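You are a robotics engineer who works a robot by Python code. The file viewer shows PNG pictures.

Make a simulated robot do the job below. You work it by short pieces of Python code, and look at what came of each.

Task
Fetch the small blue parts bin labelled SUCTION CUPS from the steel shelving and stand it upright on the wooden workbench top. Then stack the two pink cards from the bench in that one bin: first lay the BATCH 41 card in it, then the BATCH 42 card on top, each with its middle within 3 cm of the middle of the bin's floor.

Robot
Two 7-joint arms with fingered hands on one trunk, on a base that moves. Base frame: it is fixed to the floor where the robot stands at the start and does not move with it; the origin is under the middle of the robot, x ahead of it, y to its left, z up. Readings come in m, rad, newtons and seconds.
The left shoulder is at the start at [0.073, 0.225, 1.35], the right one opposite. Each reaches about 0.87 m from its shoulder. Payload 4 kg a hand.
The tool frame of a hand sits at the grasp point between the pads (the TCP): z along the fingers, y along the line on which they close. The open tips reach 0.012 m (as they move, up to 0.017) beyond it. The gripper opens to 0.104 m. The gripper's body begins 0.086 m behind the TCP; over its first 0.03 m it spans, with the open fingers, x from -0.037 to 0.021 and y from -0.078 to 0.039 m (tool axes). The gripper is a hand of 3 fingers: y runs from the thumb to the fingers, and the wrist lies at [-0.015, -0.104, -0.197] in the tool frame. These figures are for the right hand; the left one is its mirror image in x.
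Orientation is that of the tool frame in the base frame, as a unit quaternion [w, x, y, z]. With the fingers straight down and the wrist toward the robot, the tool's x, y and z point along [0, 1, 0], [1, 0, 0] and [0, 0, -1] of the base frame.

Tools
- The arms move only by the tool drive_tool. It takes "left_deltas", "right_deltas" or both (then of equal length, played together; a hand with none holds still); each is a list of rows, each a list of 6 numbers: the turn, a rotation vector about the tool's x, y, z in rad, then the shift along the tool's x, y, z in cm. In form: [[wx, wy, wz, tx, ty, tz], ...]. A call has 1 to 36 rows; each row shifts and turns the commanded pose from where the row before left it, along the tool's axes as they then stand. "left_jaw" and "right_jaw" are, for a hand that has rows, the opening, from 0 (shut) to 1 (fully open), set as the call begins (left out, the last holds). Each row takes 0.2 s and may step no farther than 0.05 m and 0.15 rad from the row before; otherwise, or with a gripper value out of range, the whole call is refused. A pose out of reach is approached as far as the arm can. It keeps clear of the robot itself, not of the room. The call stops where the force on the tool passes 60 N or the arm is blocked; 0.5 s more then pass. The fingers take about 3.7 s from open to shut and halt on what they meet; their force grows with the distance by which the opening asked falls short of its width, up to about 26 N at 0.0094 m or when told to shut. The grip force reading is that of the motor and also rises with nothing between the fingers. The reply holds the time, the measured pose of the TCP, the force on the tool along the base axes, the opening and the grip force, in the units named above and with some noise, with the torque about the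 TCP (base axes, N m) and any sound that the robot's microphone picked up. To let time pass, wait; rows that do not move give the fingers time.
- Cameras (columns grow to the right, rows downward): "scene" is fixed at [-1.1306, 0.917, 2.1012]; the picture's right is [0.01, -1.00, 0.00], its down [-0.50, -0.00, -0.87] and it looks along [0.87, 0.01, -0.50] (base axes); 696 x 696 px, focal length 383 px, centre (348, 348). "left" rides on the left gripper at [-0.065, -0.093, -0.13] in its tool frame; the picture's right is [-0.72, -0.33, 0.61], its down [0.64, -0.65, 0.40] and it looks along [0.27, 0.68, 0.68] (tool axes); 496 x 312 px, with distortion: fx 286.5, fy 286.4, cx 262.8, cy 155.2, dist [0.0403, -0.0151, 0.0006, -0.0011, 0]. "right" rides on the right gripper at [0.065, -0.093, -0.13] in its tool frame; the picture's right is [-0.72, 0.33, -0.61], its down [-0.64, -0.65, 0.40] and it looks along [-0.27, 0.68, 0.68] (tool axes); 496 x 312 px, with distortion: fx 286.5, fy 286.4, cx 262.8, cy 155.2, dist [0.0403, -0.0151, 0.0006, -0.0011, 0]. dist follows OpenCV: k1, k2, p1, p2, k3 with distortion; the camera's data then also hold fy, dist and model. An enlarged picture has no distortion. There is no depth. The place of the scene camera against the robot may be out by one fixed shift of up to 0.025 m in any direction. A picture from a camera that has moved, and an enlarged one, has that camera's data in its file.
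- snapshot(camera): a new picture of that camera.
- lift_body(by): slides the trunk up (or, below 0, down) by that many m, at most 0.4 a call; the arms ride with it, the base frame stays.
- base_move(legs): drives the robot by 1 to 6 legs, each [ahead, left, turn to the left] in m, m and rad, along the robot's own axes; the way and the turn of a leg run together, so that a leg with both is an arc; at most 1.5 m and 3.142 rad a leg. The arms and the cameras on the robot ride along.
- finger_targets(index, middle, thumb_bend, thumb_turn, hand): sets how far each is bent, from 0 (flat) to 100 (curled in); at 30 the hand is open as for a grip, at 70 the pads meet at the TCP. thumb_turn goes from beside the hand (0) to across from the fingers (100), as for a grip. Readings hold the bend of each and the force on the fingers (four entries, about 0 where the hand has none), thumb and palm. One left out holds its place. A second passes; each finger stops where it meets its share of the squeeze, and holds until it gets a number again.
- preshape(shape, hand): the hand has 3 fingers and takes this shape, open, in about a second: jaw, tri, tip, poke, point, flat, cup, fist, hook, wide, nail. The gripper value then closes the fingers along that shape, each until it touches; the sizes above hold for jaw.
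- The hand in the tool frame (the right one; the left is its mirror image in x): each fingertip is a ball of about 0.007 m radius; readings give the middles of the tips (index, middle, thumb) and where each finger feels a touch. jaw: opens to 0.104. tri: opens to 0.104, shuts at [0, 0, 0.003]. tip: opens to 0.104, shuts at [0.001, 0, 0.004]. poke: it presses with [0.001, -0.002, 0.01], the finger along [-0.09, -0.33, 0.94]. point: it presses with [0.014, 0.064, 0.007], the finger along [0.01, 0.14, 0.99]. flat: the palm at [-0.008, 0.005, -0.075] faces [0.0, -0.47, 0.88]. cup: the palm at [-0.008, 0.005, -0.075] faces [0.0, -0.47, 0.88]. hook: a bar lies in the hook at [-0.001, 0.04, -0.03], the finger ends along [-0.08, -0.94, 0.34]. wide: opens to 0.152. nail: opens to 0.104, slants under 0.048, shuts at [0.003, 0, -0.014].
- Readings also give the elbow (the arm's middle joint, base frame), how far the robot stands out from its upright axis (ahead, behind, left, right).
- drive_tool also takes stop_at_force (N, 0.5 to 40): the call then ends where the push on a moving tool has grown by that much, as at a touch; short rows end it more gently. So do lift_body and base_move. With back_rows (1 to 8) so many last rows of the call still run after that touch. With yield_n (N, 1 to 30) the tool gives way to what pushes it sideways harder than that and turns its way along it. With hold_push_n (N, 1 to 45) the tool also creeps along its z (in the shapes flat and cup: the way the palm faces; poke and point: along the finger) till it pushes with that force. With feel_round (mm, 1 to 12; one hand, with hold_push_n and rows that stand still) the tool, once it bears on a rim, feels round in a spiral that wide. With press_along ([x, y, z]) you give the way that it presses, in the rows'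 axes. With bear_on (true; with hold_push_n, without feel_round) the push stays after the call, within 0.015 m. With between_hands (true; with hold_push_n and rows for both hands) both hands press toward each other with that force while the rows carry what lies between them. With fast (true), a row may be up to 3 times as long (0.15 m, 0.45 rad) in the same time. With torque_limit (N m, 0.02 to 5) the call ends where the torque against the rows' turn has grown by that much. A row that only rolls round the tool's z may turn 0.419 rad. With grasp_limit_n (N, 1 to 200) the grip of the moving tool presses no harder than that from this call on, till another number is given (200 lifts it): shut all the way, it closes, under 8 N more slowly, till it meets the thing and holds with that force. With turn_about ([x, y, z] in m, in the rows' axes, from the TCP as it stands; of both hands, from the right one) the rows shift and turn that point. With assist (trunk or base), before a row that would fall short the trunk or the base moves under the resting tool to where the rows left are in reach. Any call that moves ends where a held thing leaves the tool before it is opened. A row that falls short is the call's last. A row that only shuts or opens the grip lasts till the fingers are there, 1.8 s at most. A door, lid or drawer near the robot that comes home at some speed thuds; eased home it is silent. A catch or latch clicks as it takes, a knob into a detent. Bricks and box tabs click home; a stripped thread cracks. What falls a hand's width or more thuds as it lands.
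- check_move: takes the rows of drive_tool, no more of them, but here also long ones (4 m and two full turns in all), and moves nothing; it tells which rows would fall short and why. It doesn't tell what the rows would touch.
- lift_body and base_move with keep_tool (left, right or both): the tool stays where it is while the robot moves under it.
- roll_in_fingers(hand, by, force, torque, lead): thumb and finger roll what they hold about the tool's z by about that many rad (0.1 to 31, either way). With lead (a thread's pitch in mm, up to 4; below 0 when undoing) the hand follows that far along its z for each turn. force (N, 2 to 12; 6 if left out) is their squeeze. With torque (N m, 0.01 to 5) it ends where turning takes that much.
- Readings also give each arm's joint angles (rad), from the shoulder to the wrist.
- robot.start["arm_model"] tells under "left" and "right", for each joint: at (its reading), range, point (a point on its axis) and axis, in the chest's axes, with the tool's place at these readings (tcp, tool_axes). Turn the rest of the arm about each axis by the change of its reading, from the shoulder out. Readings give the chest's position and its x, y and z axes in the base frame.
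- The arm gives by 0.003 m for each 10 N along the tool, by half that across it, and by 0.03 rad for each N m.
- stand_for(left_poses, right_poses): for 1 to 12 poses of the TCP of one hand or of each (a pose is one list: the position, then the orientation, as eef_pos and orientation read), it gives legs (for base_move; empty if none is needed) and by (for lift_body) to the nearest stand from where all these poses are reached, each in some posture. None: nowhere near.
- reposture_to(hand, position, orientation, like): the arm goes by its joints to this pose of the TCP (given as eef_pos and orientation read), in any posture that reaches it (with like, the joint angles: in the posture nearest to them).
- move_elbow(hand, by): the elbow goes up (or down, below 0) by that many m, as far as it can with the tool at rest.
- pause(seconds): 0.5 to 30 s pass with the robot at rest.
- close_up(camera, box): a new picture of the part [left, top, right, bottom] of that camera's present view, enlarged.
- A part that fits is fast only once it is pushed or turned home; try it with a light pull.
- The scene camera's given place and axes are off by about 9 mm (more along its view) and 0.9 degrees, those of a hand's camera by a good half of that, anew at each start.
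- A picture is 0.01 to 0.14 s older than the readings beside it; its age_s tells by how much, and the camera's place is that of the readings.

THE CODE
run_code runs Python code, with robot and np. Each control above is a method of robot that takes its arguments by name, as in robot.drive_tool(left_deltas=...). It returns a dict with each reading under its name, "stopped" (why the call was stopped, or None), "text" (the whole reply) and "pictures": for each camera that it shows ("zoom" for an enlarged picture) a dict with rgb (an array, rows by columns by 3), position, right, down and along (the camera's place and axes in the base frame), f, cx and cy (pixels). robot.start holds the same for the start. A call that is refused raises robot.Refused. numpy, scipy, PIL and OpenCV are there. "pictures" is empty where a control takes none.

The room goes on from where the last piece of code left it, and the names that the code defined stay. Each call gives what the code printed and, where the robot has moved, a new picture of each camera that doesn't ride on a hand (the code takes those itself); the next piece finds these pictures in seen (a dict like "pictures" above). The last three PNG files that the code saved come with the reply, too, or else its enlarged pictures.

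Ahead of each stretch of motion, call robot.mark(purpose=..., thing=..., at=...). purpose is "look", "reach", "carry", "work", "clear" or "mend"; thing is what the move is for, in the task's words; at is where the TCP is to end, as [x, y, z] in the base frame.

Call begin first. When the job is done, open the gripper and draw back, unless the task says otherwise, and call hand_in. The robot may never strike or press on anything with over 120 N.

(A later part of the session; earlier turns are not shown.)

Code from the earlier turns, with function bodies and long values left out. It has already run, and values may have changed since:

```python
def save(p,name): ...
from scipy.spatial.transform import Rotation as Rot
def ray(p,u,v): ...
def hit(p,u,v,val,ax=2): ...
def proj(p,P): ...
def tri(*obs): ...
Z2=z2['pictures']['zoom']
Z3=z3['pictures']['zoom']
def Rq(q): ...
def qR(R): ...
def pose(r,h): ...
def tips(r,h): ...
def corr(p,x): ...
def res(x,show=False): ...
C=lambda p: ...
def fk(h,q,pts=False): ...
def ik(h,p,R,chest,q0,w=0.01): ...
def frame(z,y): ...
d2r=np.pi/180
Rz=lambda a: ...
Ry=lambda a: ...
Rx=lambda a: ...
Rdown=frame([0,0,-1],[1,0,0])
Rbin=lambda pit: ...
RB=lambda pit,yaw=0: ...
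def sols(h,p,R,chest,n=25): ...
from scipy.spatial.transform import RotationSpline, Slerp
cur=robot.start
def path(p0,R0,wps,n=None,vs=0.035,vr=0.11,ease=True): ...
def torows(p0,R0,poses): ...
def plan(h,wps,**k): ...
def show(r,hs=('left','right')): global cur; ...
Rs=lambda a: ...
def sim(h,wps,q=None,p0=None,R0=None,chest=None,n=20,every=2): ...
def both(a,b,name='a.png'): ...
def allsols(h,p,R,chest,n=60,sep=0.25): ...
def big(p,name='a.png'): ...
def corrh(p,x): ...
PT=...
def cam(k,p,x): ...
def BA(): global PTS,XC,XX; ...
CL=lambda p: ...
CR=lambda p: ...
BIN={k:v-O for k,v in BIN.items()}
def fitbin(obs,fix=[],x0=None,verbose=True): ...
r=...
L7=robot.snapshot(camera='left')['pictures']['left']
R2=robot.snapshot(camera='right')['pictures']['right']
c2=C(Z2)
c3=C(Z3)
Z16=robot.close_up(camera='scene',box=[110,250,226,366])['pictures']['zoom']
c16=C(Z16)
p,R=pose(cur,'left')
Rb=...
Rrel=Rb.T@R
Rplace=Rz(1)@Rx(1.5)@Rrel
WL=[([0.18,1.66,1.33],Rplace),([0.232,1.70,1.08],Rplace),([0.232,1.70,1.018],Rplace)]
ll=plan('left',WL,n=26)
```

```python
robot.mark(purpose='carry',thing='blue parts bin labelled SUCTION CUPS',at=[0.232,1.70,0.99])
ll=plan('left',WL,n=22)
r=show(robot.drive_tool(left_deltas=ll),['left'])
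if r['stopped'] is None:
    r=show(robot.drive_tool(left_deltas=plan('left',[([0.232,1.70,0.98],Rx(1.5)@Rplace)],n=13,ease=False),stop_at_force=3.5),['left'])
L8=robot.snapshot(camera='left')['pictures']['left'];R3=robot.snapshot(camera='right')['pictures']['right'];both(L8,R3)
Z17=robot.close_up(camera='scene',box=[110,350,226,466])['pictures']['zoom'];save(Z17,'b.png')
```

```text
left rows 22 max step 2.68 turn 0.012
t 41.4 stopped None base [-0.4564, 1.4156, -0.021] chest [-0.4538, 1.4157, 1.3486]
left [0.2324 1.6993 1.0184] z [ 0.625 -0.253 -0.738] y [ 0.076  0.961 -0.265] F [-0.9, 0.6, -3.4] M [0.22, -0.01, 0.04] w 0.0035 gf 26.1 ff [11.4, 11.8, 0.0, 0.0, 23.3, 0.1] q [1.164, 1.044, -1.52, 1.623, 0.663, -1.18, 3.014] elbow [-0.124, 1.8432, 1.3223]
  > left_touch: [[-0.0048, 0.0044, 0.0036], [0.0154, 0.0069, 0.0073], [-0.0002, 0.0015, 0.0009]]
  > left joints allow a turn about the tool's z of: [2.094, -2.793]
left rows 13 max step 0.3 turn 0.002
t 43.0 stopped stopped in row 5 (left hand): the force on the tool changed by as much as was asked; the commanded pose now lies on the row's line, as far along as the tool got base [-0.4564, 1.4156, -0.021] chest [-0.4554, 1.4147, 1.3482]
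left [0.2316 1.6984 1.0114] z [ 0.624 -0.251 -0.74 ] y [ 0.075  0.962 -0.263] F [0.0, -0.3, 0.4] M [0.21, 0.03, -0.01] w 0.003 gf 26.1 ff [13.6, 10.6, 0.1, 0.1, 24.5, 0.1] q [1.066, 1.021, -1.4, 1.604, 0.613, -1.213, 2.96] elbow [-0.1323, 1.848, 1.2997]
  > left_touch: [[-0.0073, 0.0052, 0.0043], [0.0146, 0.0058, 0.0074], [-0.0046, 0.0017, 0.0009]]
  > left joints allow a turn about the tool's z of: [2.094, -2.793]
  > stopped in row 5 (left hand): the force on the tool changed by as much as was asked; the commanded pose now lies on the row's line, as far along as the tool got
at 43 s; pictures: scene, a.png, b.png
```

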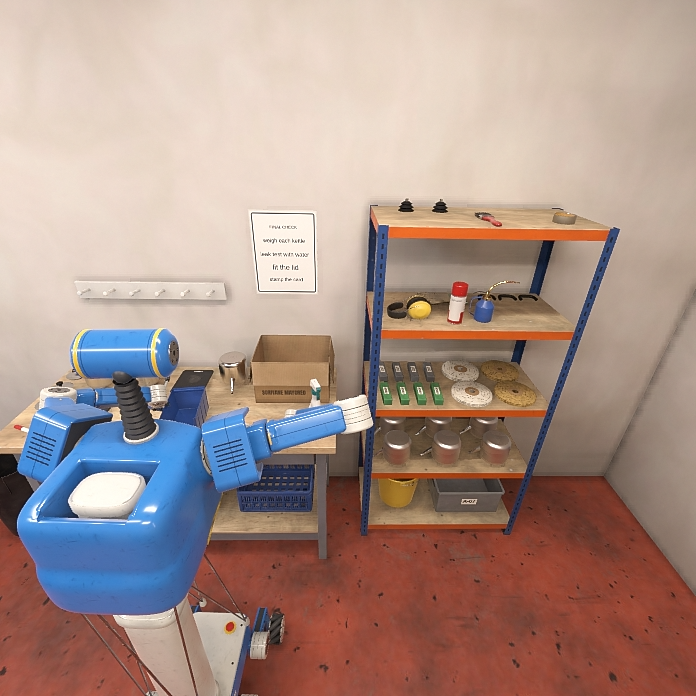

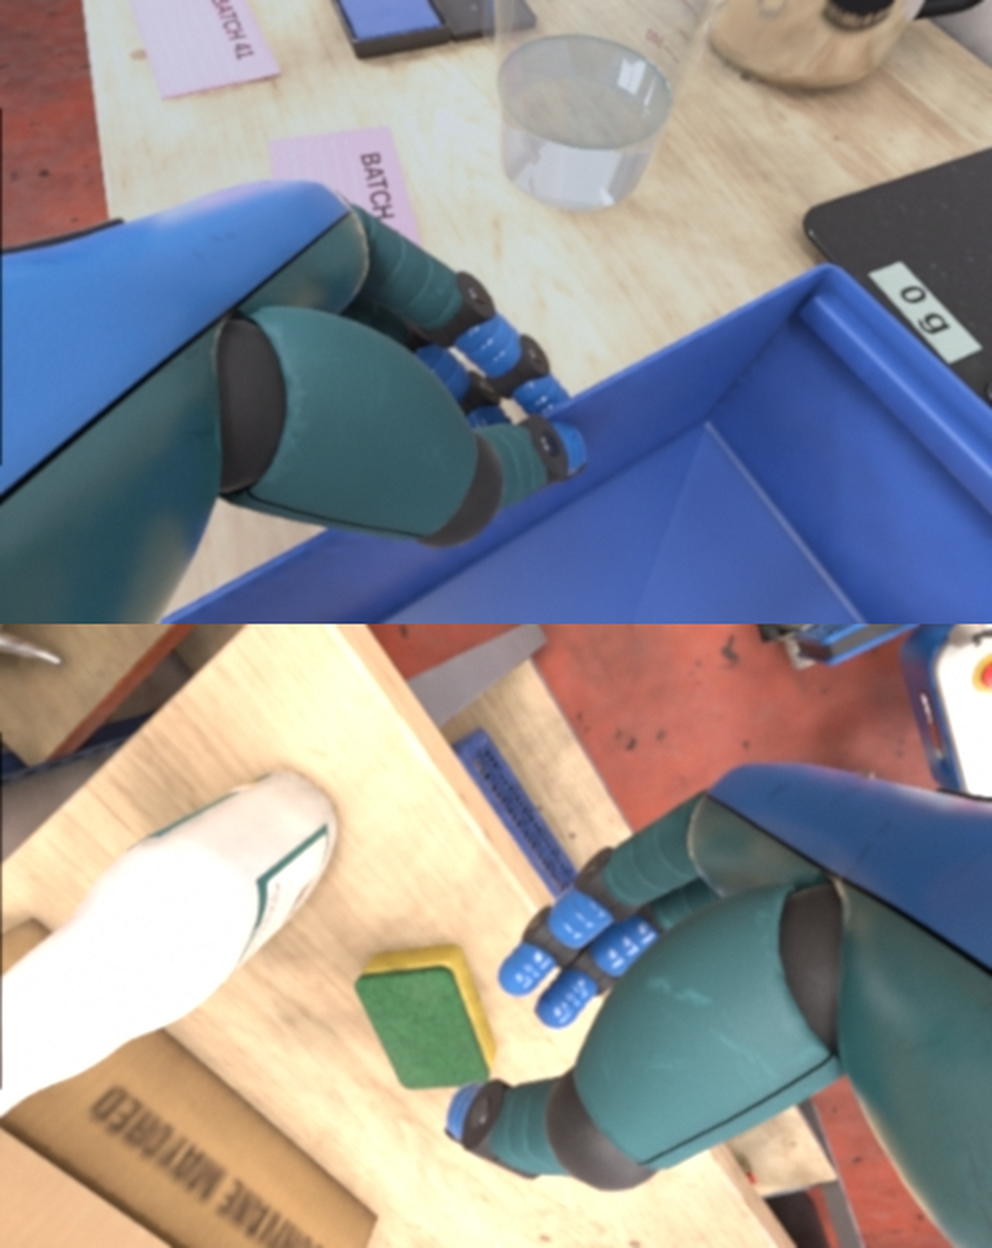

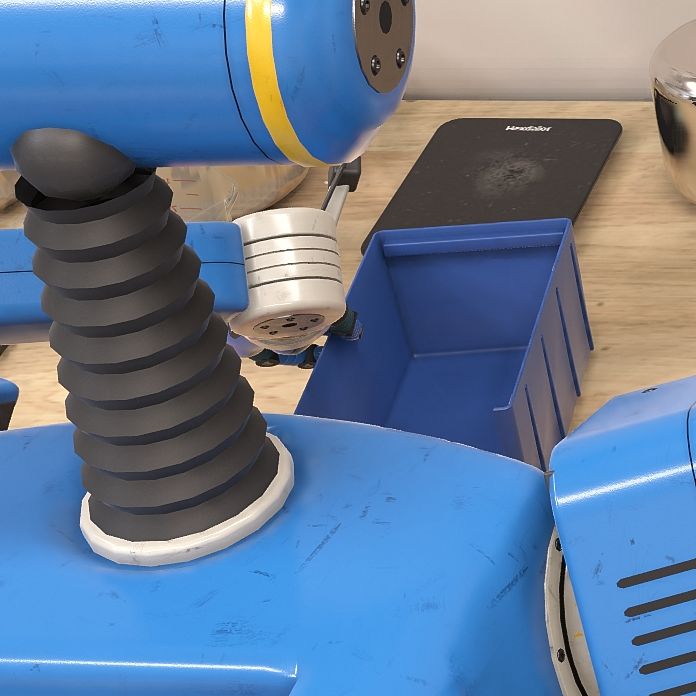

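```python
c17=C(Z17);p,R=pose(cur,'left');l8=CL(L8)
for a,b in [((263,409),(163,98)),((312,341),(281,74)),((381,359),(270,141)),((443,296),(390,126))]:
    print(tri((c2,*a),(l8,b[0]/2,b[1]/2)))
Rb,pb=fitbin([(c17,375,231,'BLtop',3),(c17,571,218,'BRtop',3),(c17,513,408,'FRtop',3),(c17,594,347,'BRbot',4),(l8,828/2,263/2,'BLtop',3),(l8,706/2,423/2,'BLfloor',3)],[('grip',p+R@[0.001,0.002,0.002],np.array([0.01,0.002,0.05]))],x0=np.r_[0,0,0,0.23,1.63,.9])
print(Rb.T@(p-pb),BIN['grip'])
```

```text
(array([0.1219, 2.0229, 0.9076]), [np.float64(0.0012620988044624395), np.float64(0.0012620988044623085)])
(array([0.1951, 2.0276, 0.9085]), [np.float64(0.00058344952105442), np.float64(0.0005834495210541253)])
(array([0.1764, 1.9648, 0.9082]), [np.float64(0.0008980386099422058), np.float64(0.0008980386099424124)])
(array([0.2494, 1.9553, 0.9092]), [np.float64(0.0012101968216141502), np.float64(0.001210196821613901)])
rot deg [0.1239 0.2396 8.0471] pos [0.251  1.625  0.8953] res [-0.5  1.7 -1.7  1.1 -0.5 -0.4 -1.1 -0.3  1.6  0.5  1.1 -0.8  0.7 -1.7 -0.5]
FLbot [0.1276 1.6769 0.8962]
FRbot [0.1524 1.5376 0.895 ]
BLbot [0.3495 1.7125 0.895 ]
BRbot [0.3743 1.5732 0.8938]
FRtop [0.1465 1.5371 1.0198]
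BRtop [0.3731 1.5717 1.0194]
BLtop [0.3522 1.7159 1.0175]
[-0.0094  0.0756  0.1159] [-0.0016  0.0724  0.087 ]
at 43 s; pictures: none, as the robot has not moved
```

```python
robot.mark(purpose='clear',thing='blue parts bin labelled SUCTION CUPS',at=[0.17,1.69,1.10])
p,R=pose(cur,'left')
Rmid=Slerp([0,1],Rot.from_matrix([R,Rdown]))(0.35).as_matrix()
ll=[[0]*6]*6+plan('left',[(p+[-0.008,0.003,0.04],R),([0.17,1.69,1.10],Rmid)],n=10)
r=show(robot.drive_tool(left_deltas=ll,left_jaw=0.35),['left']);print(r['left_fingertips'],r['right_fingertips'])
if r['stopped'] is None:
    robot.mark(purpose='reach',thing='BATCH 41 card',at=[0.155,2.11,0.92])
    r=show(robot.base_move(legs=[[-0.005,0.47,0.021]]))
L9=robot.snapshot(camera='left')['pictures']['left'];R4=robot.snapshot(camera='right')['pictures']['right'];both(L9,R4)
Z18=robot.close_up(camera='scene',box=[40,320,230,510])['pictures']['zoom'];save(Z18,'b.png')
```

```text
left rows 10 max step 2.27 turn 0.089
t 47.8 stopped None base [-0.4564, 1.4156, -0.021] chest [-0.4556, 1.416, 1.3496]
left [0.1716 1.6895 1.0982] z [ 0.382 -0.303 -0.873] y [ 0.542  0.839 -0.054] F [0.6, 0.0, 0.7] M [-0.01, -0.01, 0.01] w 0.0364 gf 0.0 ff [0.1, 0.1, 0.0, 0.0, 0.0, 0.0] q [1.07, 1.3, -1.265, 1.979, 0.675, -1.225, 2.361] elbow [-0.1836, 1.9013, 1.3536]
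  > left joints allow a turn about the tool's z of: [6.283, -1.396]
[[-0.0057, 0.0245, 0.0037], [0.0109, 0.0246, 0.0038], [-0.0003, -0.0257, 0.003]] [[0.0058, 0.0229, 0.0031], [-0.0112, 0.0231, 0.0033], [0.0003, -0.0235, 0.0029]]
t 51.2 stopped None base [-0.458, 1.8842, 0.007] chest [-0.4569, 1.8907, 1.3505]
left [0.1598 2.1837 1.0982] z [ 0.392 -0.292 -0.872] y [ 0.515  0.856 -0.055] F [-0.5, 0.1, -1.0] M [0.04, -0.03, -0.01] w 0.0364 gf 0.1 ff [0.0, 0.0, 0.0, 0.0, 0.0, 0.0] q [1.068, 1.3, -1.265, 1.979, 0.674, -1.225, 2.363] elbow [-0.2029, 2.3816, 1.3548]
right [0.0574 1.5945 1.0729] z [ 0.932  0.254 -0.259] y [-0.25  -0.067 -0.966] F [0.3, -0.2, -0.3] M [-0.01, -0.01, 0.01] w 0.0305 gf 0.0 ff [0.1, 0.1, 0.1, 0.0, 0.1, 0.0] q [1.108, 1.651, -1.669, 2.309, 0.506, -0.602, -1.864] elbow [-0.2791, 1.3643, 1.4082]
at 51 s; pictures: scene, a.png, b.png
```

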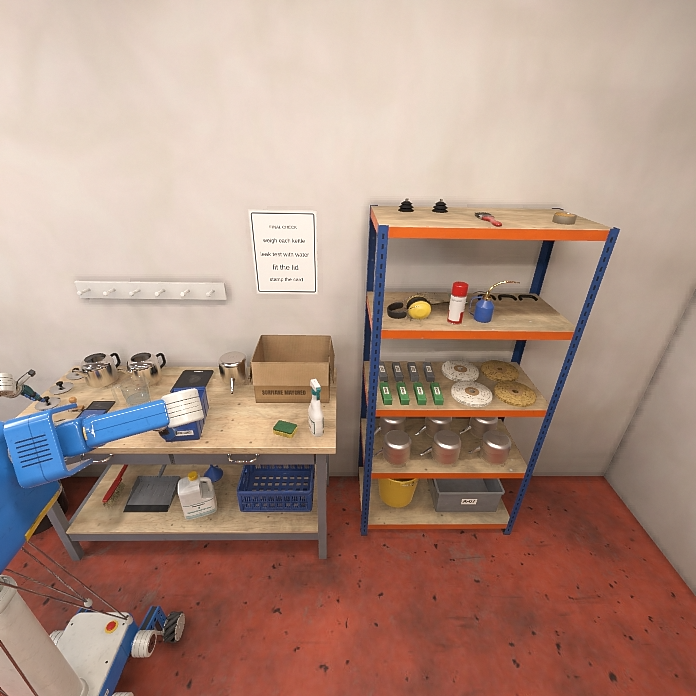

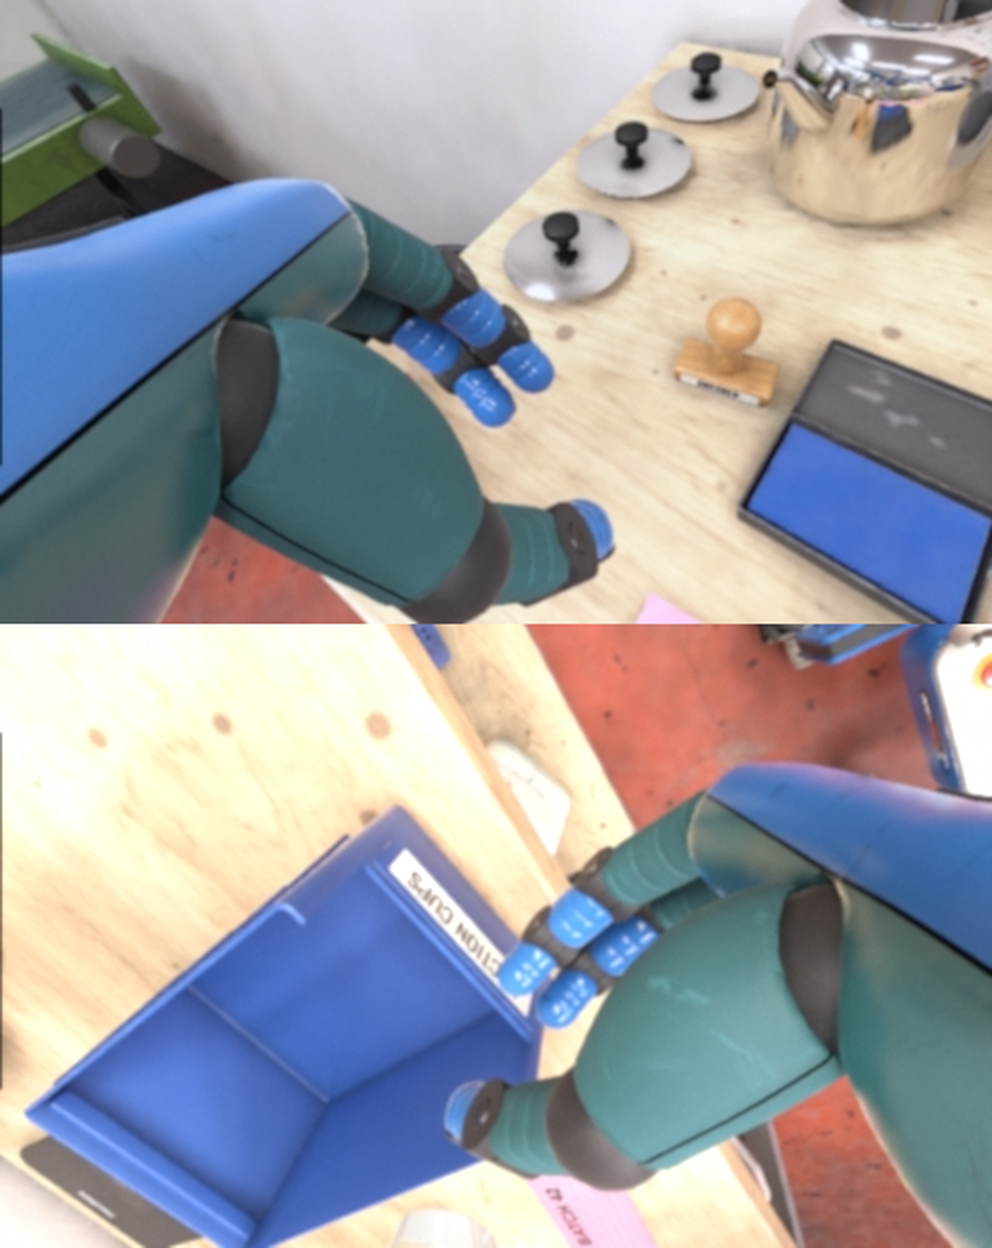

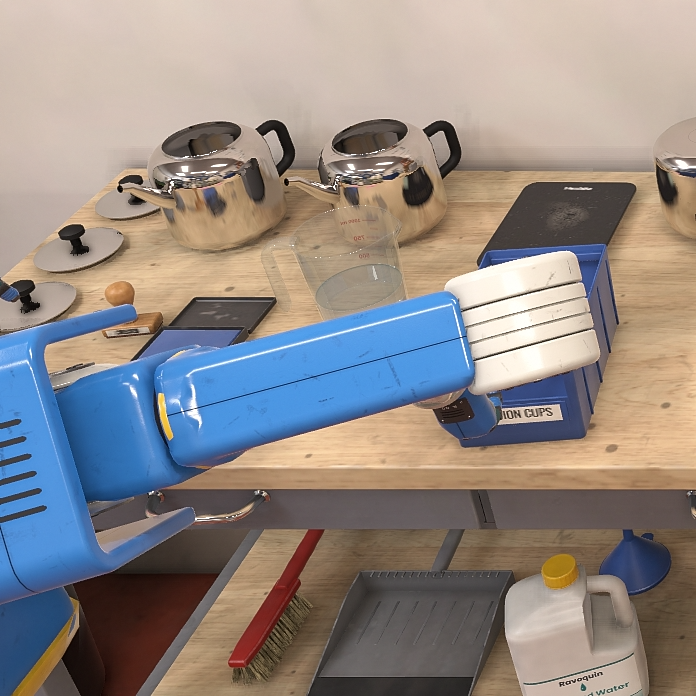

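```python
h=lambda u,v:(u/2,(v-624 if v>=624 else v)/2)
PT.update({
'b_BRtop':[('s',Z18,606,245,1.5),('r',R4,*h(27,1112),1.5)],
'b_FRtop':[('s',Z17,513,408,3),('r',R4,*h(283,900),1.5)],
'b_FRbot':[('s',Z18,586,438,1.5),('r',R4,*h(398,805),1.5)],
'b_labT':[('s',Z18,560,402,1),('r',R4,*h(389,868),1)],
'b_labB':[('s',Z18,562,419,1),('r',R4,*h(403,848),1)],
'padFL':[('s',Z2,206,282,1.5),('l',L9,*h(738,510),1),('l',L7,*h(476,258),1)],
'padBL':[('s',Z2,308,180,1.5),('l',L9,*h(833,339),1)],
'c41BL':[('s',Z2,136,348,1.5),('l',L9,*h(652,592),1)],
'c41FR':[('s',Z2,263,409,1.5),('l',L8,*h(163,98),1)],
'c41BR':[('s',Z2,312,341,1.5),('l',L8,*h(281,74),1)],
'c42FL':[('s',Z2,381,359,1.5),('l',L8,*h(270,141),1)],
'c42BL':[('s',Z2,443,296,1.5),('l',L8,*h(390,126),1)],
'k1':[('s',Z2,55,250,2),('l',L9,*h(565,332),1)],
'k2':[('s',Z2,364,168,2),('l',L9,*h(891,332),1)],
'k3':[('s',Z18,612,449,1.5),('r',R4,*h(378,725),1)],
'box':[('s',Z3,508,224,1),('r',R2,*h(375,1218),1.5)]})
BA()
c2=C(Z2)
for zb in [0.905,0.91]:
  for n,cs in dict(c41=[(136,348),(312,341),(263,409),(84,417)],c42=[(443,296),(593,309),(537,374),(381,359)]).items():
    P=np.array([hit(c2,u,v,zb) for u,v in cs]);d=P[0]+P[3]-P[1]-P[2];print(n,P.mean(0),np.arctan2(d[1],d[0])/d2r,np.round([np.linalg.norm(P[i]-P[i-1]) for i in range(4)],4))
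  print('edge',hit(c2,0,452,zb),hit(c2,690,451,zb),hit(CL(L8),*h(85,0),zb),hit(CL(L8),*h(108,220),zb),hit(CL(L9),*h(322,575),zb))
```

```text
[-0.0194 -0.0071 -0.0102 -0.0034 -0.0041 -0.0076  0.0169  0.3174  0.7871 -0.1122  1.7995  0.4475  0.1004] 
L [ 0.0066  0.0027 -0.0026 -0.0032 -0.0036  0.0056] R [-0.0009  0.003  -0.003   0.0004  0.0027  0.0001] rms 0.45035983629542176 max 1.6179196675222722
spout [0.4057 0.1723 1.5534]
BLtop [0.5787 0.1201 1.4957]
FLtop [0.349  0.1174 1.4954]
FLin [0.3468 0.1065 1.496 ]
FLbot [0.351  0.1126 1.3734]
labT [0.3459 0.0957 1.4324]
labB [0.3454 0.0957 1.4087]
FRtop [ 0.3488 -0.0281  1.4981]
FRbot [ 0.3556 -0.0289  1.3728]
b_BRtop [0.3597 1.5655 1.0259]
b_FRtop [0.1291 1.5334 1.0291]
b_FRbot [0.1367 1.5393 0.9013]
b_labT [0.1227 1.5534 0.9699]
b_labB [0.125  1.5547 0.9428]
padFL [0.2482 2.1461 0.9155]
padBL [0.3913 2.1495 0.908 ]
c41BL [0.1853 2.1643 0.9034]
c41FR [0.1208 2.0296 0.9031]
c41BR [0.1954 2.0354 0.9032]
c42FL [0.1763 1.9717 0.9031]
c42BL [0.2509 1.9633 0.9029]
k1 [0.3065 2.3112 0.8979]
k2 [0.4234 2.1224 0.8981]
k3 [0.1177 1.5008 0.9032]
box [0.4026 1.3495 0.9046]
c41 [0.1506 2.0945 0.905 ] 94.78857353821701 [0.0761 0.1295 0.0755 0.1262]
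c42 [0.2044 1.9029 0.905 ] 83.7612289575215 [0.0745 0.126  0.0757 0.1273]
edge [0.0707 2.1897 0.905 ] [0.0805 1.6935 0.905 ] [0.0828 2.1507 0.905 ] [0.0846 1.9315 0.905 ] [0.0782 2.3235 0.905 ]
c41 [0.1452 2.0896 0.91  ] 94.78857353821702 [0.0758 0.1289 0.0752 0.1257]
c42 [0.1988 1.8987 0.91  ] 83.76122895752155 [0.0742 0.1255 0.0753 0.1267]
edge [0.0657 2.1843 0.91  ] [0.0754 1.6903 0.91  ] [0.0849 2.1413 0.91  ] [0.0867 1.9263 0.91  ] [0.0787 2.3205 0.91  ]
at 51 s; pictures: none, as the robot has not moved
```

```python
Rs0=Rz(4.8)@Rdown;Rs1=Rz(-80)@Rdown
WLs=[([0.152,2.125,0.97],Rs0),([0.1528,2.117,0.925],Rs0),([0.1528,2.117,0.912],Rs0),([0.112,2.07,0.912],Rs1),([0.112,2.12,0.98],Rs1)]
q=sim('left',WLs,n=14)
print(robot.check_move(left_deltas=plan('left',WLs,n=34))['text'])
WRs=[([0.02,1.85,0.98],RB(5,12)),([0.0,2.045,0.903],RB(0,10)),([0.048,2.06,0.903],RB(0,10))]
q=sim('right',WRs,n=14)
print(robot.check_move(left_deltas=plan('left',WLs,n=34),right_deltas=plan('right',WRs,n=34))['text'])
```

```text
0 [0.16 2.18 1.1 ] [ 1.05  1.31 -1.26  1.98  0.67 -1.2   2.28] e 0.0 elbow [-0.2   2.38  1.35]
2 [0.15 2.16 1.06] [ 1.06  1.26 -1.32  1.93  0.67 -1.08  1.89] e 0.0 elbow [-0.19  2.37  1.34]
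4 [0.15 2.13 0.98] [ 1.06  1.1  -1.45  1.76  0.64 -0.91  1.45] e 0.0 elbow [-0.16  2.35  1.31]
6 [0.15 2.11 0.91] [ 1.01  1.   -1.53  1.59  0.61 -0.63  1.21] e 0.0 elbow [-0.15  2.33  1.28]
8 [0.13 2.09 0.91] [ 1.29  0.98 -1.97  1.53  0.94 -0.15  0.76] e 0.002 elbow [-0.12  2.31  1.34]
10 [0.12 2.07 0.91] [ 1.53  0.78 -2.4   1.4   0.61  0.34  0.99] e 0.001 elbow [-0.08  2.24  1.38]
12 [0.11 2.1  0.95] [ 1.58  0.86 -2.39  1.36  0.25  0.58  1.12] e 0.0 elbow [-0.09  2.26  1.4 ]
13 [0.11 2.12 0.98] [ 1.61  0.95 -2.36  1.4   0.12  0.61  1.21] e 0.0 elbow [-0.1   2.28  1.42]
left rows 34 max step 3.27 turn 0.093
every row is in reach
left fingertips at the last pose, as now bent (base frame): [[0.11, 2.093, 0.976], [0.126, 2.096, 0.976], [0.106, 2.144, 0.977]]
0 [0.05 1.61 1.07] [ 1.07  1.59 -1.63  2.31  0.46 -0.66 -1.81] e 0.0 elbow [-0.27  1.37  1.39]
2 [0.04 1.68 1.04] [ 0.95  1.35 -1.56  2.35  0.23 -0.92 -1.62] e 0.0 elbow [-0.22  1.38  1.33]
4 [0.03 1.76 1.01] [ 0.86  1.03 -1.54  2.29  0.07 -1.19 -1.54] e 0.0 elbow [-0.18  1.44  1.25]
6 [0.02 1.84 0.98] [ 0.79  0.71 -1.55  2.13 -0.07 -1.36 -1.52] e 0.0 elbow [-0.16  1.51  1.18]
8 [0.01 1.93 0.94] [ 0.73  0.38 -1.56  1.85 -0.18 -1.43 -1.5 ] e 0.0 elbow [-0.16  1.6   1.13]
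10 [0.   2.02 0.91] [ 0.68  0.08 -1.57  1.5  -0.27 -1.38 -1.48] e 0.0 elbow [-0.18  1.69  1.1 ]
12 [0.03 2.06 0.9 ] [ 0.69 -0.04 -1.52  1.28 -0.28 -1.29 -1.49] e 0.0 elbow [-0.19  1.73  1.1 ]
13 [0.05 2.06 0.9 ] [ 0.71 -0.06 -1.49  1.22 -0.26 -1.24 -1.51] e 0.0 elbow [-0.18  1.74  1.11]
left rows 34 max step 3.27 turn 0.093
right rows 34 max step 2.01 turn 0.011
every row is in reach
left fingertips at the last pose, as now bent (base frame): [[0.11, 2.093, 0.976], [0.126, 2.096, 0.976], [0.106, 2.144, 0.977]]
right fingertips at the last pose, as now bent (base frame): [[0.052, 2.054, 0.879], [0.049, 2.07, 0.879], [0.05, 2.059, 0.926]]
at 51 s; pictures: scene
```

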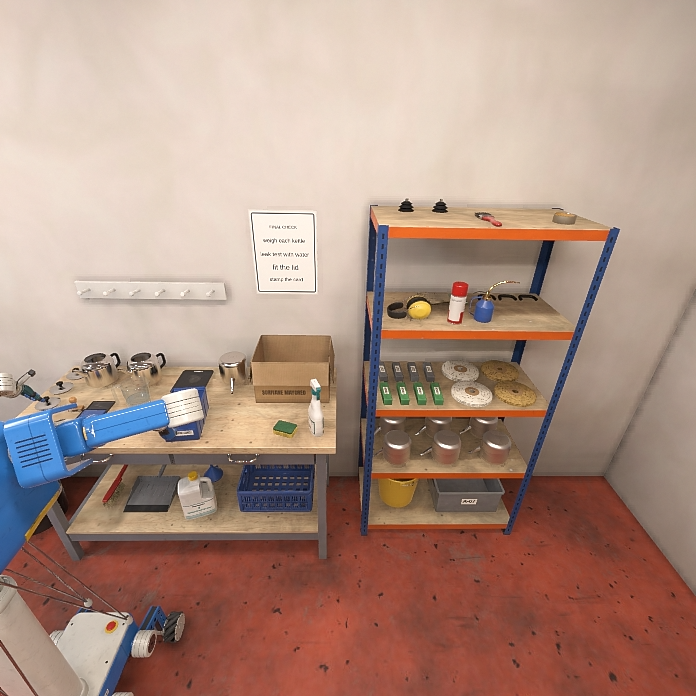

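```python
robot.mark(purpose='reach',thing='BATCH 41 card',at=[0.153,2.117,0.912])
ll=plan('left',[([0.152,2.125,0.98],Rs0),([0.1528,2.117,0.926],Rs0)],n=15)
rr=plan('right',[([-0.01,1.88,0.97],RB(5,12))],n=15)
r=show(robot.drive_tool(left_deltas=ll,right_deltas=rr))
def snaps():
    return robot.snapshot(camera='left')['pictures']['left'],robot.snapshot(camera='right')['pictures']['right']
L10,R5=snaps();both(L10,R5)
Z19=robot.close_up(camera='scene',box=[30,360,146,476])['pictures']['zoom'];save(Z19,'b.png')
```

```text
left rows 15 max step 2.5 turn 0.095
right rows 15 max step 2.36 turn 0.014
t 55.2 stopped None base [-0.458, 1.8839, 0.007] chest [-0.4585, 1.8901, 1.3502]
left [0.1532 2.1184 0.9276] z [ 0.003  0.    -1.   ] y [0.996 0.085 0.003] F [0.8, -0.3, 1.3] M [-0.02, -0.03, -0.01] w 0.0364 gf 0.2 ff [0.1, 0.0, 0.0, 0.0, 0.1, 0.1] q [1.051, 0.986, -1.538, 1.635, 0.562, -0.834, 1.468] elbow [-0.1466, 2.324, 1.2904]
right [-0.0092  1.8788  0.9686] z [ 0.974  0.212 -0.082] y [-0.081 -0.017 -0.997] F [0.5, 0.2, -0.2] M [0.01, -0.03, 0.01] w 0.0305 gf 0.1 ff [0.0, 0.0, 0.0, 0.0, 0.0, 0.0] q [0.805, 0.586, -1.642, 2.107, -0.124, -1.477, -1.431] elbow [-0.1445, 1.5464, 1.1679]
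  > left joints allow a turn about the tool's z of: [2.094, -2.269]
  > right joints allow a turn about the tool's z of: [2.618, -0.873]
at 55 s; pictures: scene, a.png, b.png
```

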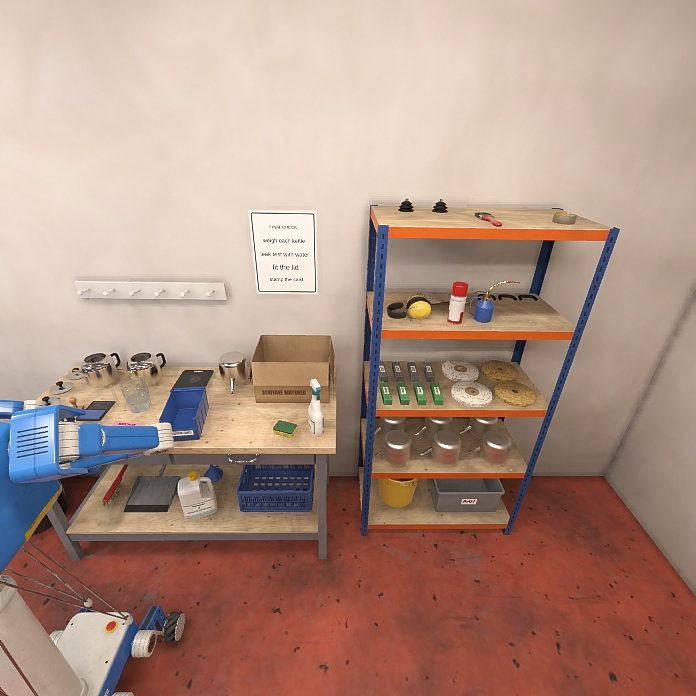

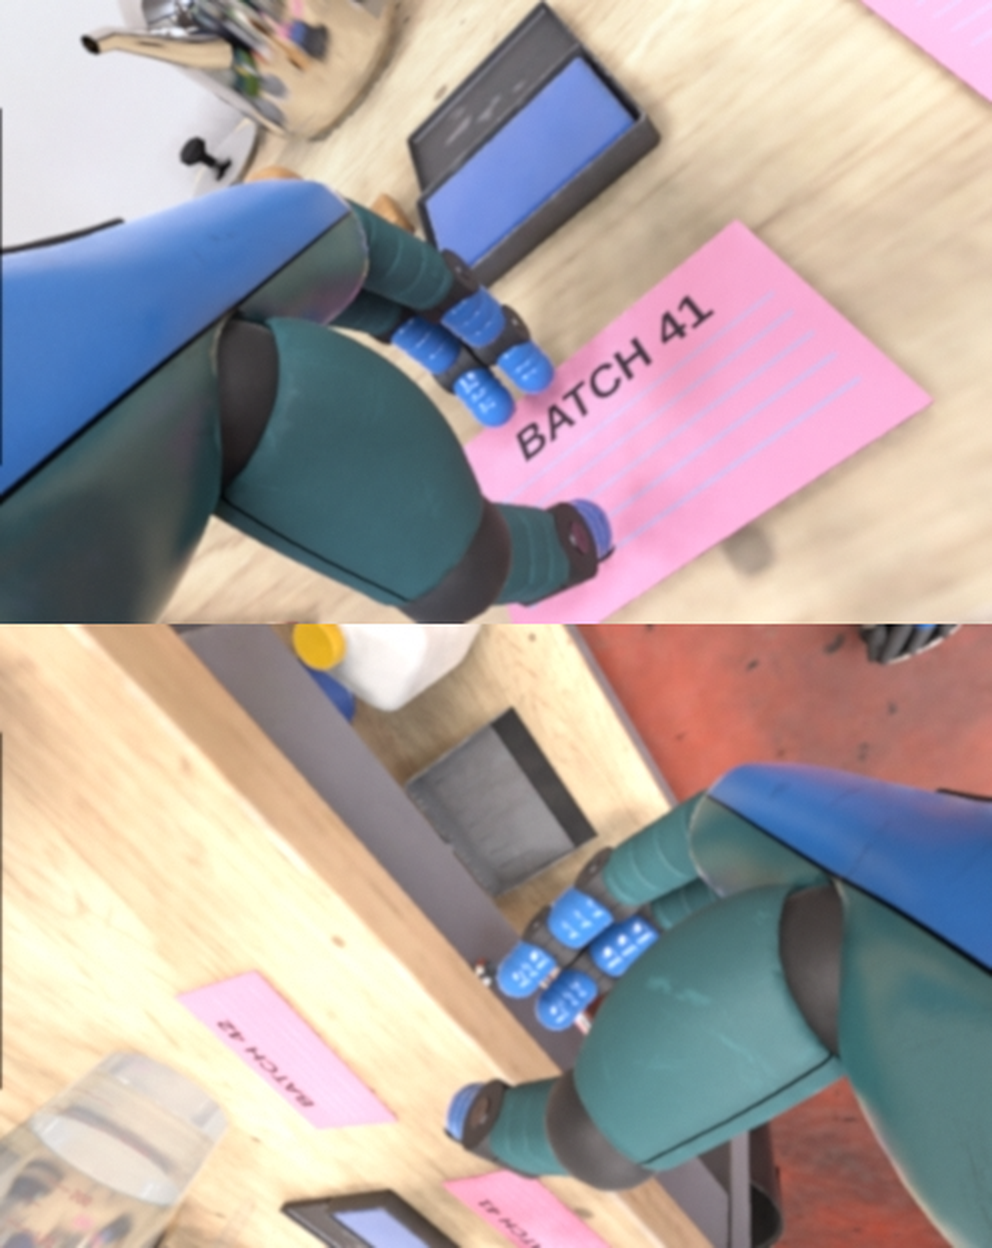

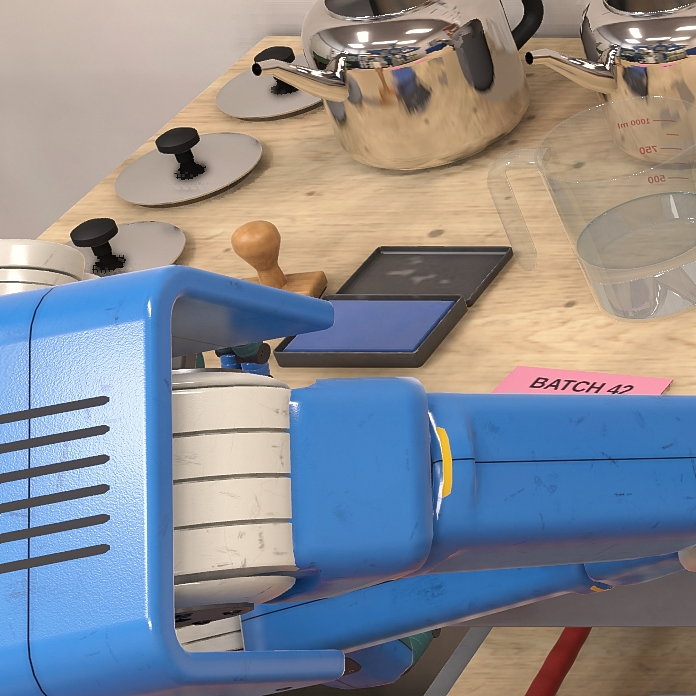

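```python
PT['c41BR']+=[('l',L10,*h(739,218),1),('r',R5,*h(443,1184),1)]
PT['c41FR']+=[('l',L10,*h(934,401),1)]
PT['c42FL']+=[('r',R5,*h(399,1121),1)]
PT['c42BL']+=[('r',R5,*h(317,1129),1)]
PT['c42FR']=[('s',Z2,537,374,1.5),('r',R5,*h(255,969),1)]
PT['c42BR']=[('s',Z2,593,309,1.5),('r',R5,*h(176,995),1)]
BA()
zb=np.mean([PTS[k][2] for k in PTS if k[0]=='c']);print(zb)
print('L10',hit(CL(L10),*h(739,218),zb),hit(CL(L10),*h(934,401),zb))
print('edge R5',[hit(CR(R5),*h(*uv),zb) for uv in [(77,626),(300,868),(500,1078),(672,1246)]])
print(tips(cur,'left'))
```

```text
[-0.0193 -0.0072 -0.0097 -0.0036 -0.0052 -0.0079  0.0173  0.3177  0.7868 -0.1127  1.7994  0.4476  0.1005] 
L [ 0.0062  0.0019 -0.002  -0.0029 -0.0037  0.0059] R [-0.0011 -0.0012 -0.0031  0.0011  0.003   0.0006] rms 0.4615913699171941 max 1.6117716472017138
spout [0.4057 0.1722 1.5532]
BLtop [0.5785 0.1202 1.4957]
FLtop [0.349  0.1173 1.4954]
FLin [0.3468 0.1065 1.496 ]
FLbot [0.3509 0.1126 1.3734]
labT [0.3458 0.0957 1.4324]
labB [0.3454 0.0958 1.4087]
FRtop [ 0.3484 -0.0279  1.4982]
FRbot [ 0.3551 -0.0286  1.373 ]
b_BRtop [0.3568 1.5646 1.028 ]
b_FRtop [0.1308 1.534  1.0276]
b_FRbot [0.1383 1.5397 0.8995]
b_labT [0.1245 1.5541 0.9679]
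b_labB [0.1267 1.5553 0.9409]
padFL [0.2481 2.1463 0.9151]
padBL [0.3909 2.1496 0.9079]
c41BL [0.1853 2.1646 0.9027]
c41FR [0.1208 2.0306 0.9021]
c41BR [0.1957 2.0365 0.9028]
c42FL [0.1764 1.9724 0.9021]
c42BL [0.2511 1.9636 0.9024]
k1 [0.3065 2.3118 0.8972]
k2 [0.423  2.1225 0.8979]
k3 [0.119  1.5009 0.9018]
box [0.404  1.3497 0.9043]
c42FR [0.1608 1.8444 0.9028]
c42BR [0.2369 1.8371 0.902 ]
0.9024294832965184
L10 [0.1963 2.0364 0.9024] [0.1206 2.0307 0.9024]
edge R5 [array([0.0801, 1.7098, 0.9024]), array([0.0826, 1.8146, 0.9024]), array([0.0808, 1.9558, 0.9024]), array([0.069 , 2.1221, 0.9024])]
[[0.1781 2.1148 0.924 ]
 [0.1768 2.1313 0.9239]
 [0.1276 2.1159 0.9245]]
at 55 s; pictures: none, as the robot has not moved
```

```python
r=show(robot.drive_tool(left_deltas=[[0,0,0,0,0,0.4]]*2+[[0,0,0,0,0,0.25]]+[[0,0,0,0,0,0.12]]*10,stop_at_force=3.0),['left']);print(r['left_fingertips'],tips(cur,'left'))
```

```text
t 57.1 stopped stopped in row 7 (left hand): the force on the tool changed by as much as was asked; the commanded pose now lies on the row's line, as far along as the tool got base [-0.458, 1.8839, 0.007] chest [-0.4585, 1.8901, 1.3502]
left [0.1527 2.1162 0.9144] z [ 0.003  0.    -1.   ] y [0.996 0.085 0.003] F [0.0, -1.0, 0.6] M [0.01, -0.01, 0.01] w 0.0366 gf 0.1 ff [0.3, 0.1, 0.0, 0.0, 0.0, 0.1] q [1.028, 0.965, -1.534, 1.611, 0.539, -0.824, 1.475] elbow [-0.1475, 2.3202, 1.2797]
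  > left joints allow a turn about the tool's z of: [0.698, -2.269]
  > stopped in row 7 (left hand): the force on the tool changed by as much as was asked; the commanded pose now lies on the row's line, as far along as the tool got
[[-0.0057, 0.0245, 0.0037], [0.0109, 0.0246, 0.0038], [0.0008, -0.0258, 0.0029]] [[0.1776 2.1126 0.9108]
 [0.1763 2.1291 0.9107]
 [0.1269 2.1148 0.9114]]
at 57 s; pictures: scene
```

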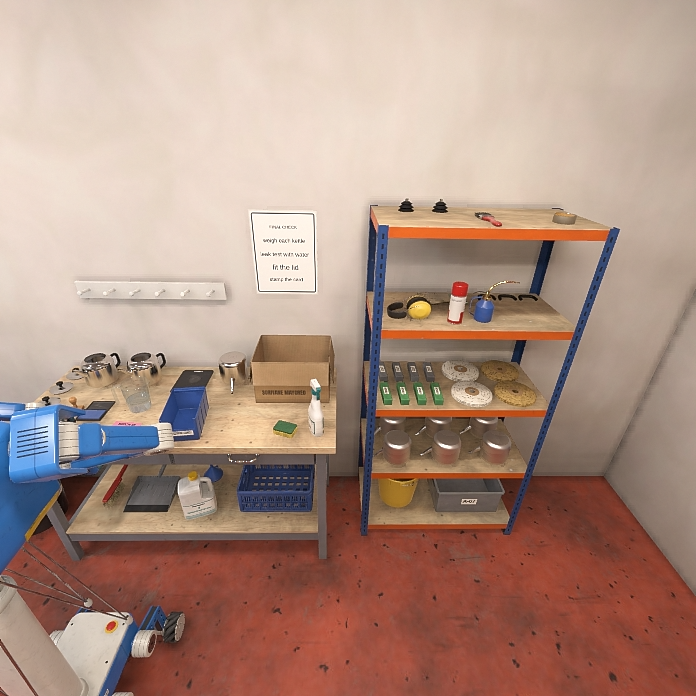

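```python
robot.mark(purpose='work',thing='BATCH 41 card',at=[0.116,2.07,0.913])
r=show(robot.drive_tool(left_deltas=[[0]*6]*4,hold_push_n=5),['left']);print(r['left_fingertips'],tips(cur,'left'))
L11,R6=snaps();big(L11)
```

```text
t 58.1 stopped None base [-0.458, 1.8839, 0.007] chest [-0.4582, 1.8895, 1.3511]
left [0.1526 2.1162 0.9141] z [ 0.006  0.    -1.   ] y [0.996 0.086 0.006] F [1.0, -1.1, 3.9] M [-0.03, -0.02, -0.06] w 0.0369 gf 0.0 ff [3.1, 0.0, 0.0, 0.1, 1.9, 0.0] q [1.026, 0.963, -1.532, 1.606, 0.536, -0.82, 1.475] elbow [-0.1452, 2.3204, 1.2776]
  > left_mean force: [-0.2, -0.06, 3.76]
  > left_touch: [[-0.0094, 0.0264, 0.0121], -, [-0.0035, -0.0301, 0.0116]]
  > right_mean force: [0.11, -0.1, -0.09]
  > left joints allow a turn about the tool's z of: [0.698, -2.094]
[[-0.0057, 0.0245, 0.0037], [0.0109, 0.0246, 0.0038], [0.0008, -0.0258, 0.0029]] [[0.1775 2.1126 0.9105]
 [0.1762 2.1292 0.9104]
 [0.1268 2.1148 0.9111]]
at 58 s; pictures: scene, a.png
```

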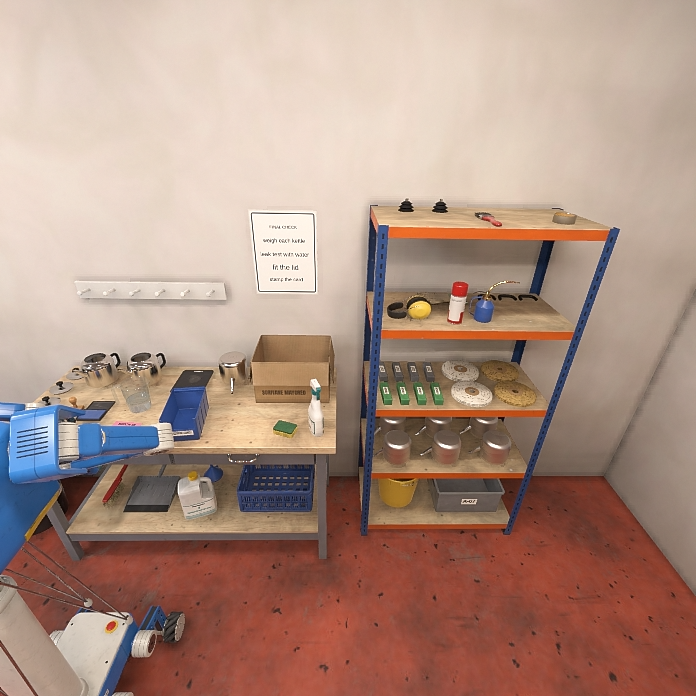

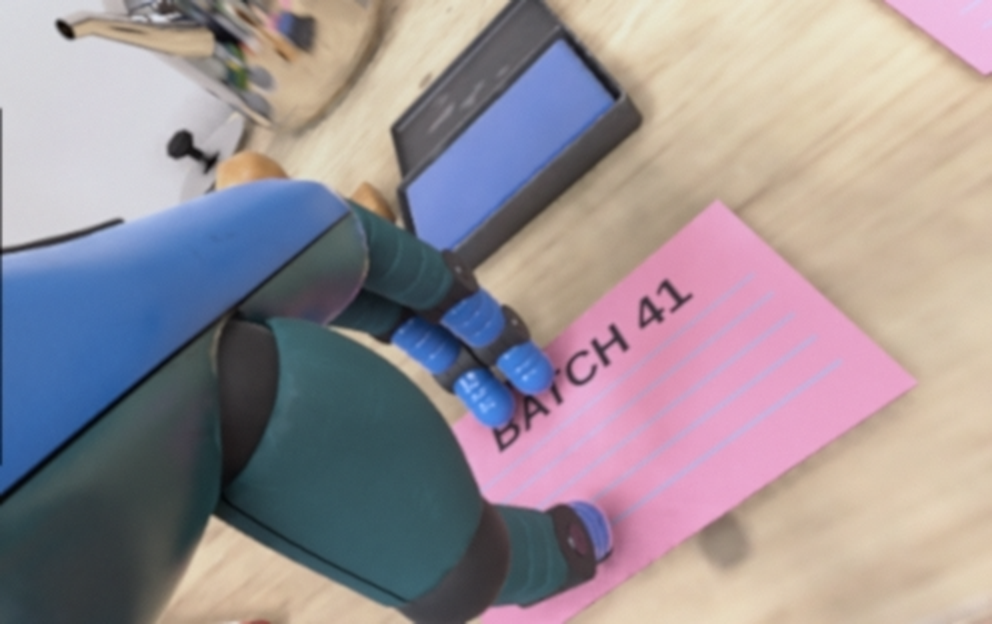

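```python
p,R=pose(cur,'left')
def cardtool(Lp,r,uvs):
    p,R=pose(r,'left');return [R.T@(hit(CL(Lp),*h(*uv),zb)-p) for uv in uvs]
print(cardtool(L11,cur,[(718,198),(918,383)]))
Rh=Rz(-38)@Rdown
ll=torows(p,Rs0,path(p,Rs0,[([0.145,2.10,p[2]],Rh)],n=11))
r=show(robot.drive_tool(left_deltas=ll,hold_push_n=7),['left']);print(r['left_fingertips'])
L12,R7=snaps();both(L12,R7)
```

```text
[array([-0.083 ,  0.0383,  0.0119]), array([-0.0825, -0.0386,  0.0115])]
t 60.9 stopped None base [-0.458, 1.8839, 0.007] chest [-0.4577, 1.8864, 1.3513]
left [0.1456 2.0986 0.9158] z [-0.002 -0.005 -1.   ] y [ 0.79  -0.613  0.002] F [0.8, -1.7, 7.0] M [0.02, 0.09, -0.02] w 0.0367 gf 0.1 ff [1.8, 0.0, 0.0, 0.0, 5.0, 0.0] q [1.4, 0.918, -2.124, 1.468, 1.105, -0.049, 0.698] elbow [-0.105, 2.2872, 1.3559]
  > left_touch: [[-0.0097, 0.0266, 0.012], -, [-0.0032, -0.0312, 0.0115]]
  > left joints allow a turn about the tool's z of: [0.0, 0.0]
[[-0.0057, 0.0245, 0.0037], [0.0109, 0.0246, 0.0038], [-0.0002, -0.0275, 0.0026]]
at 61 s; pictures: scene, a.png
```

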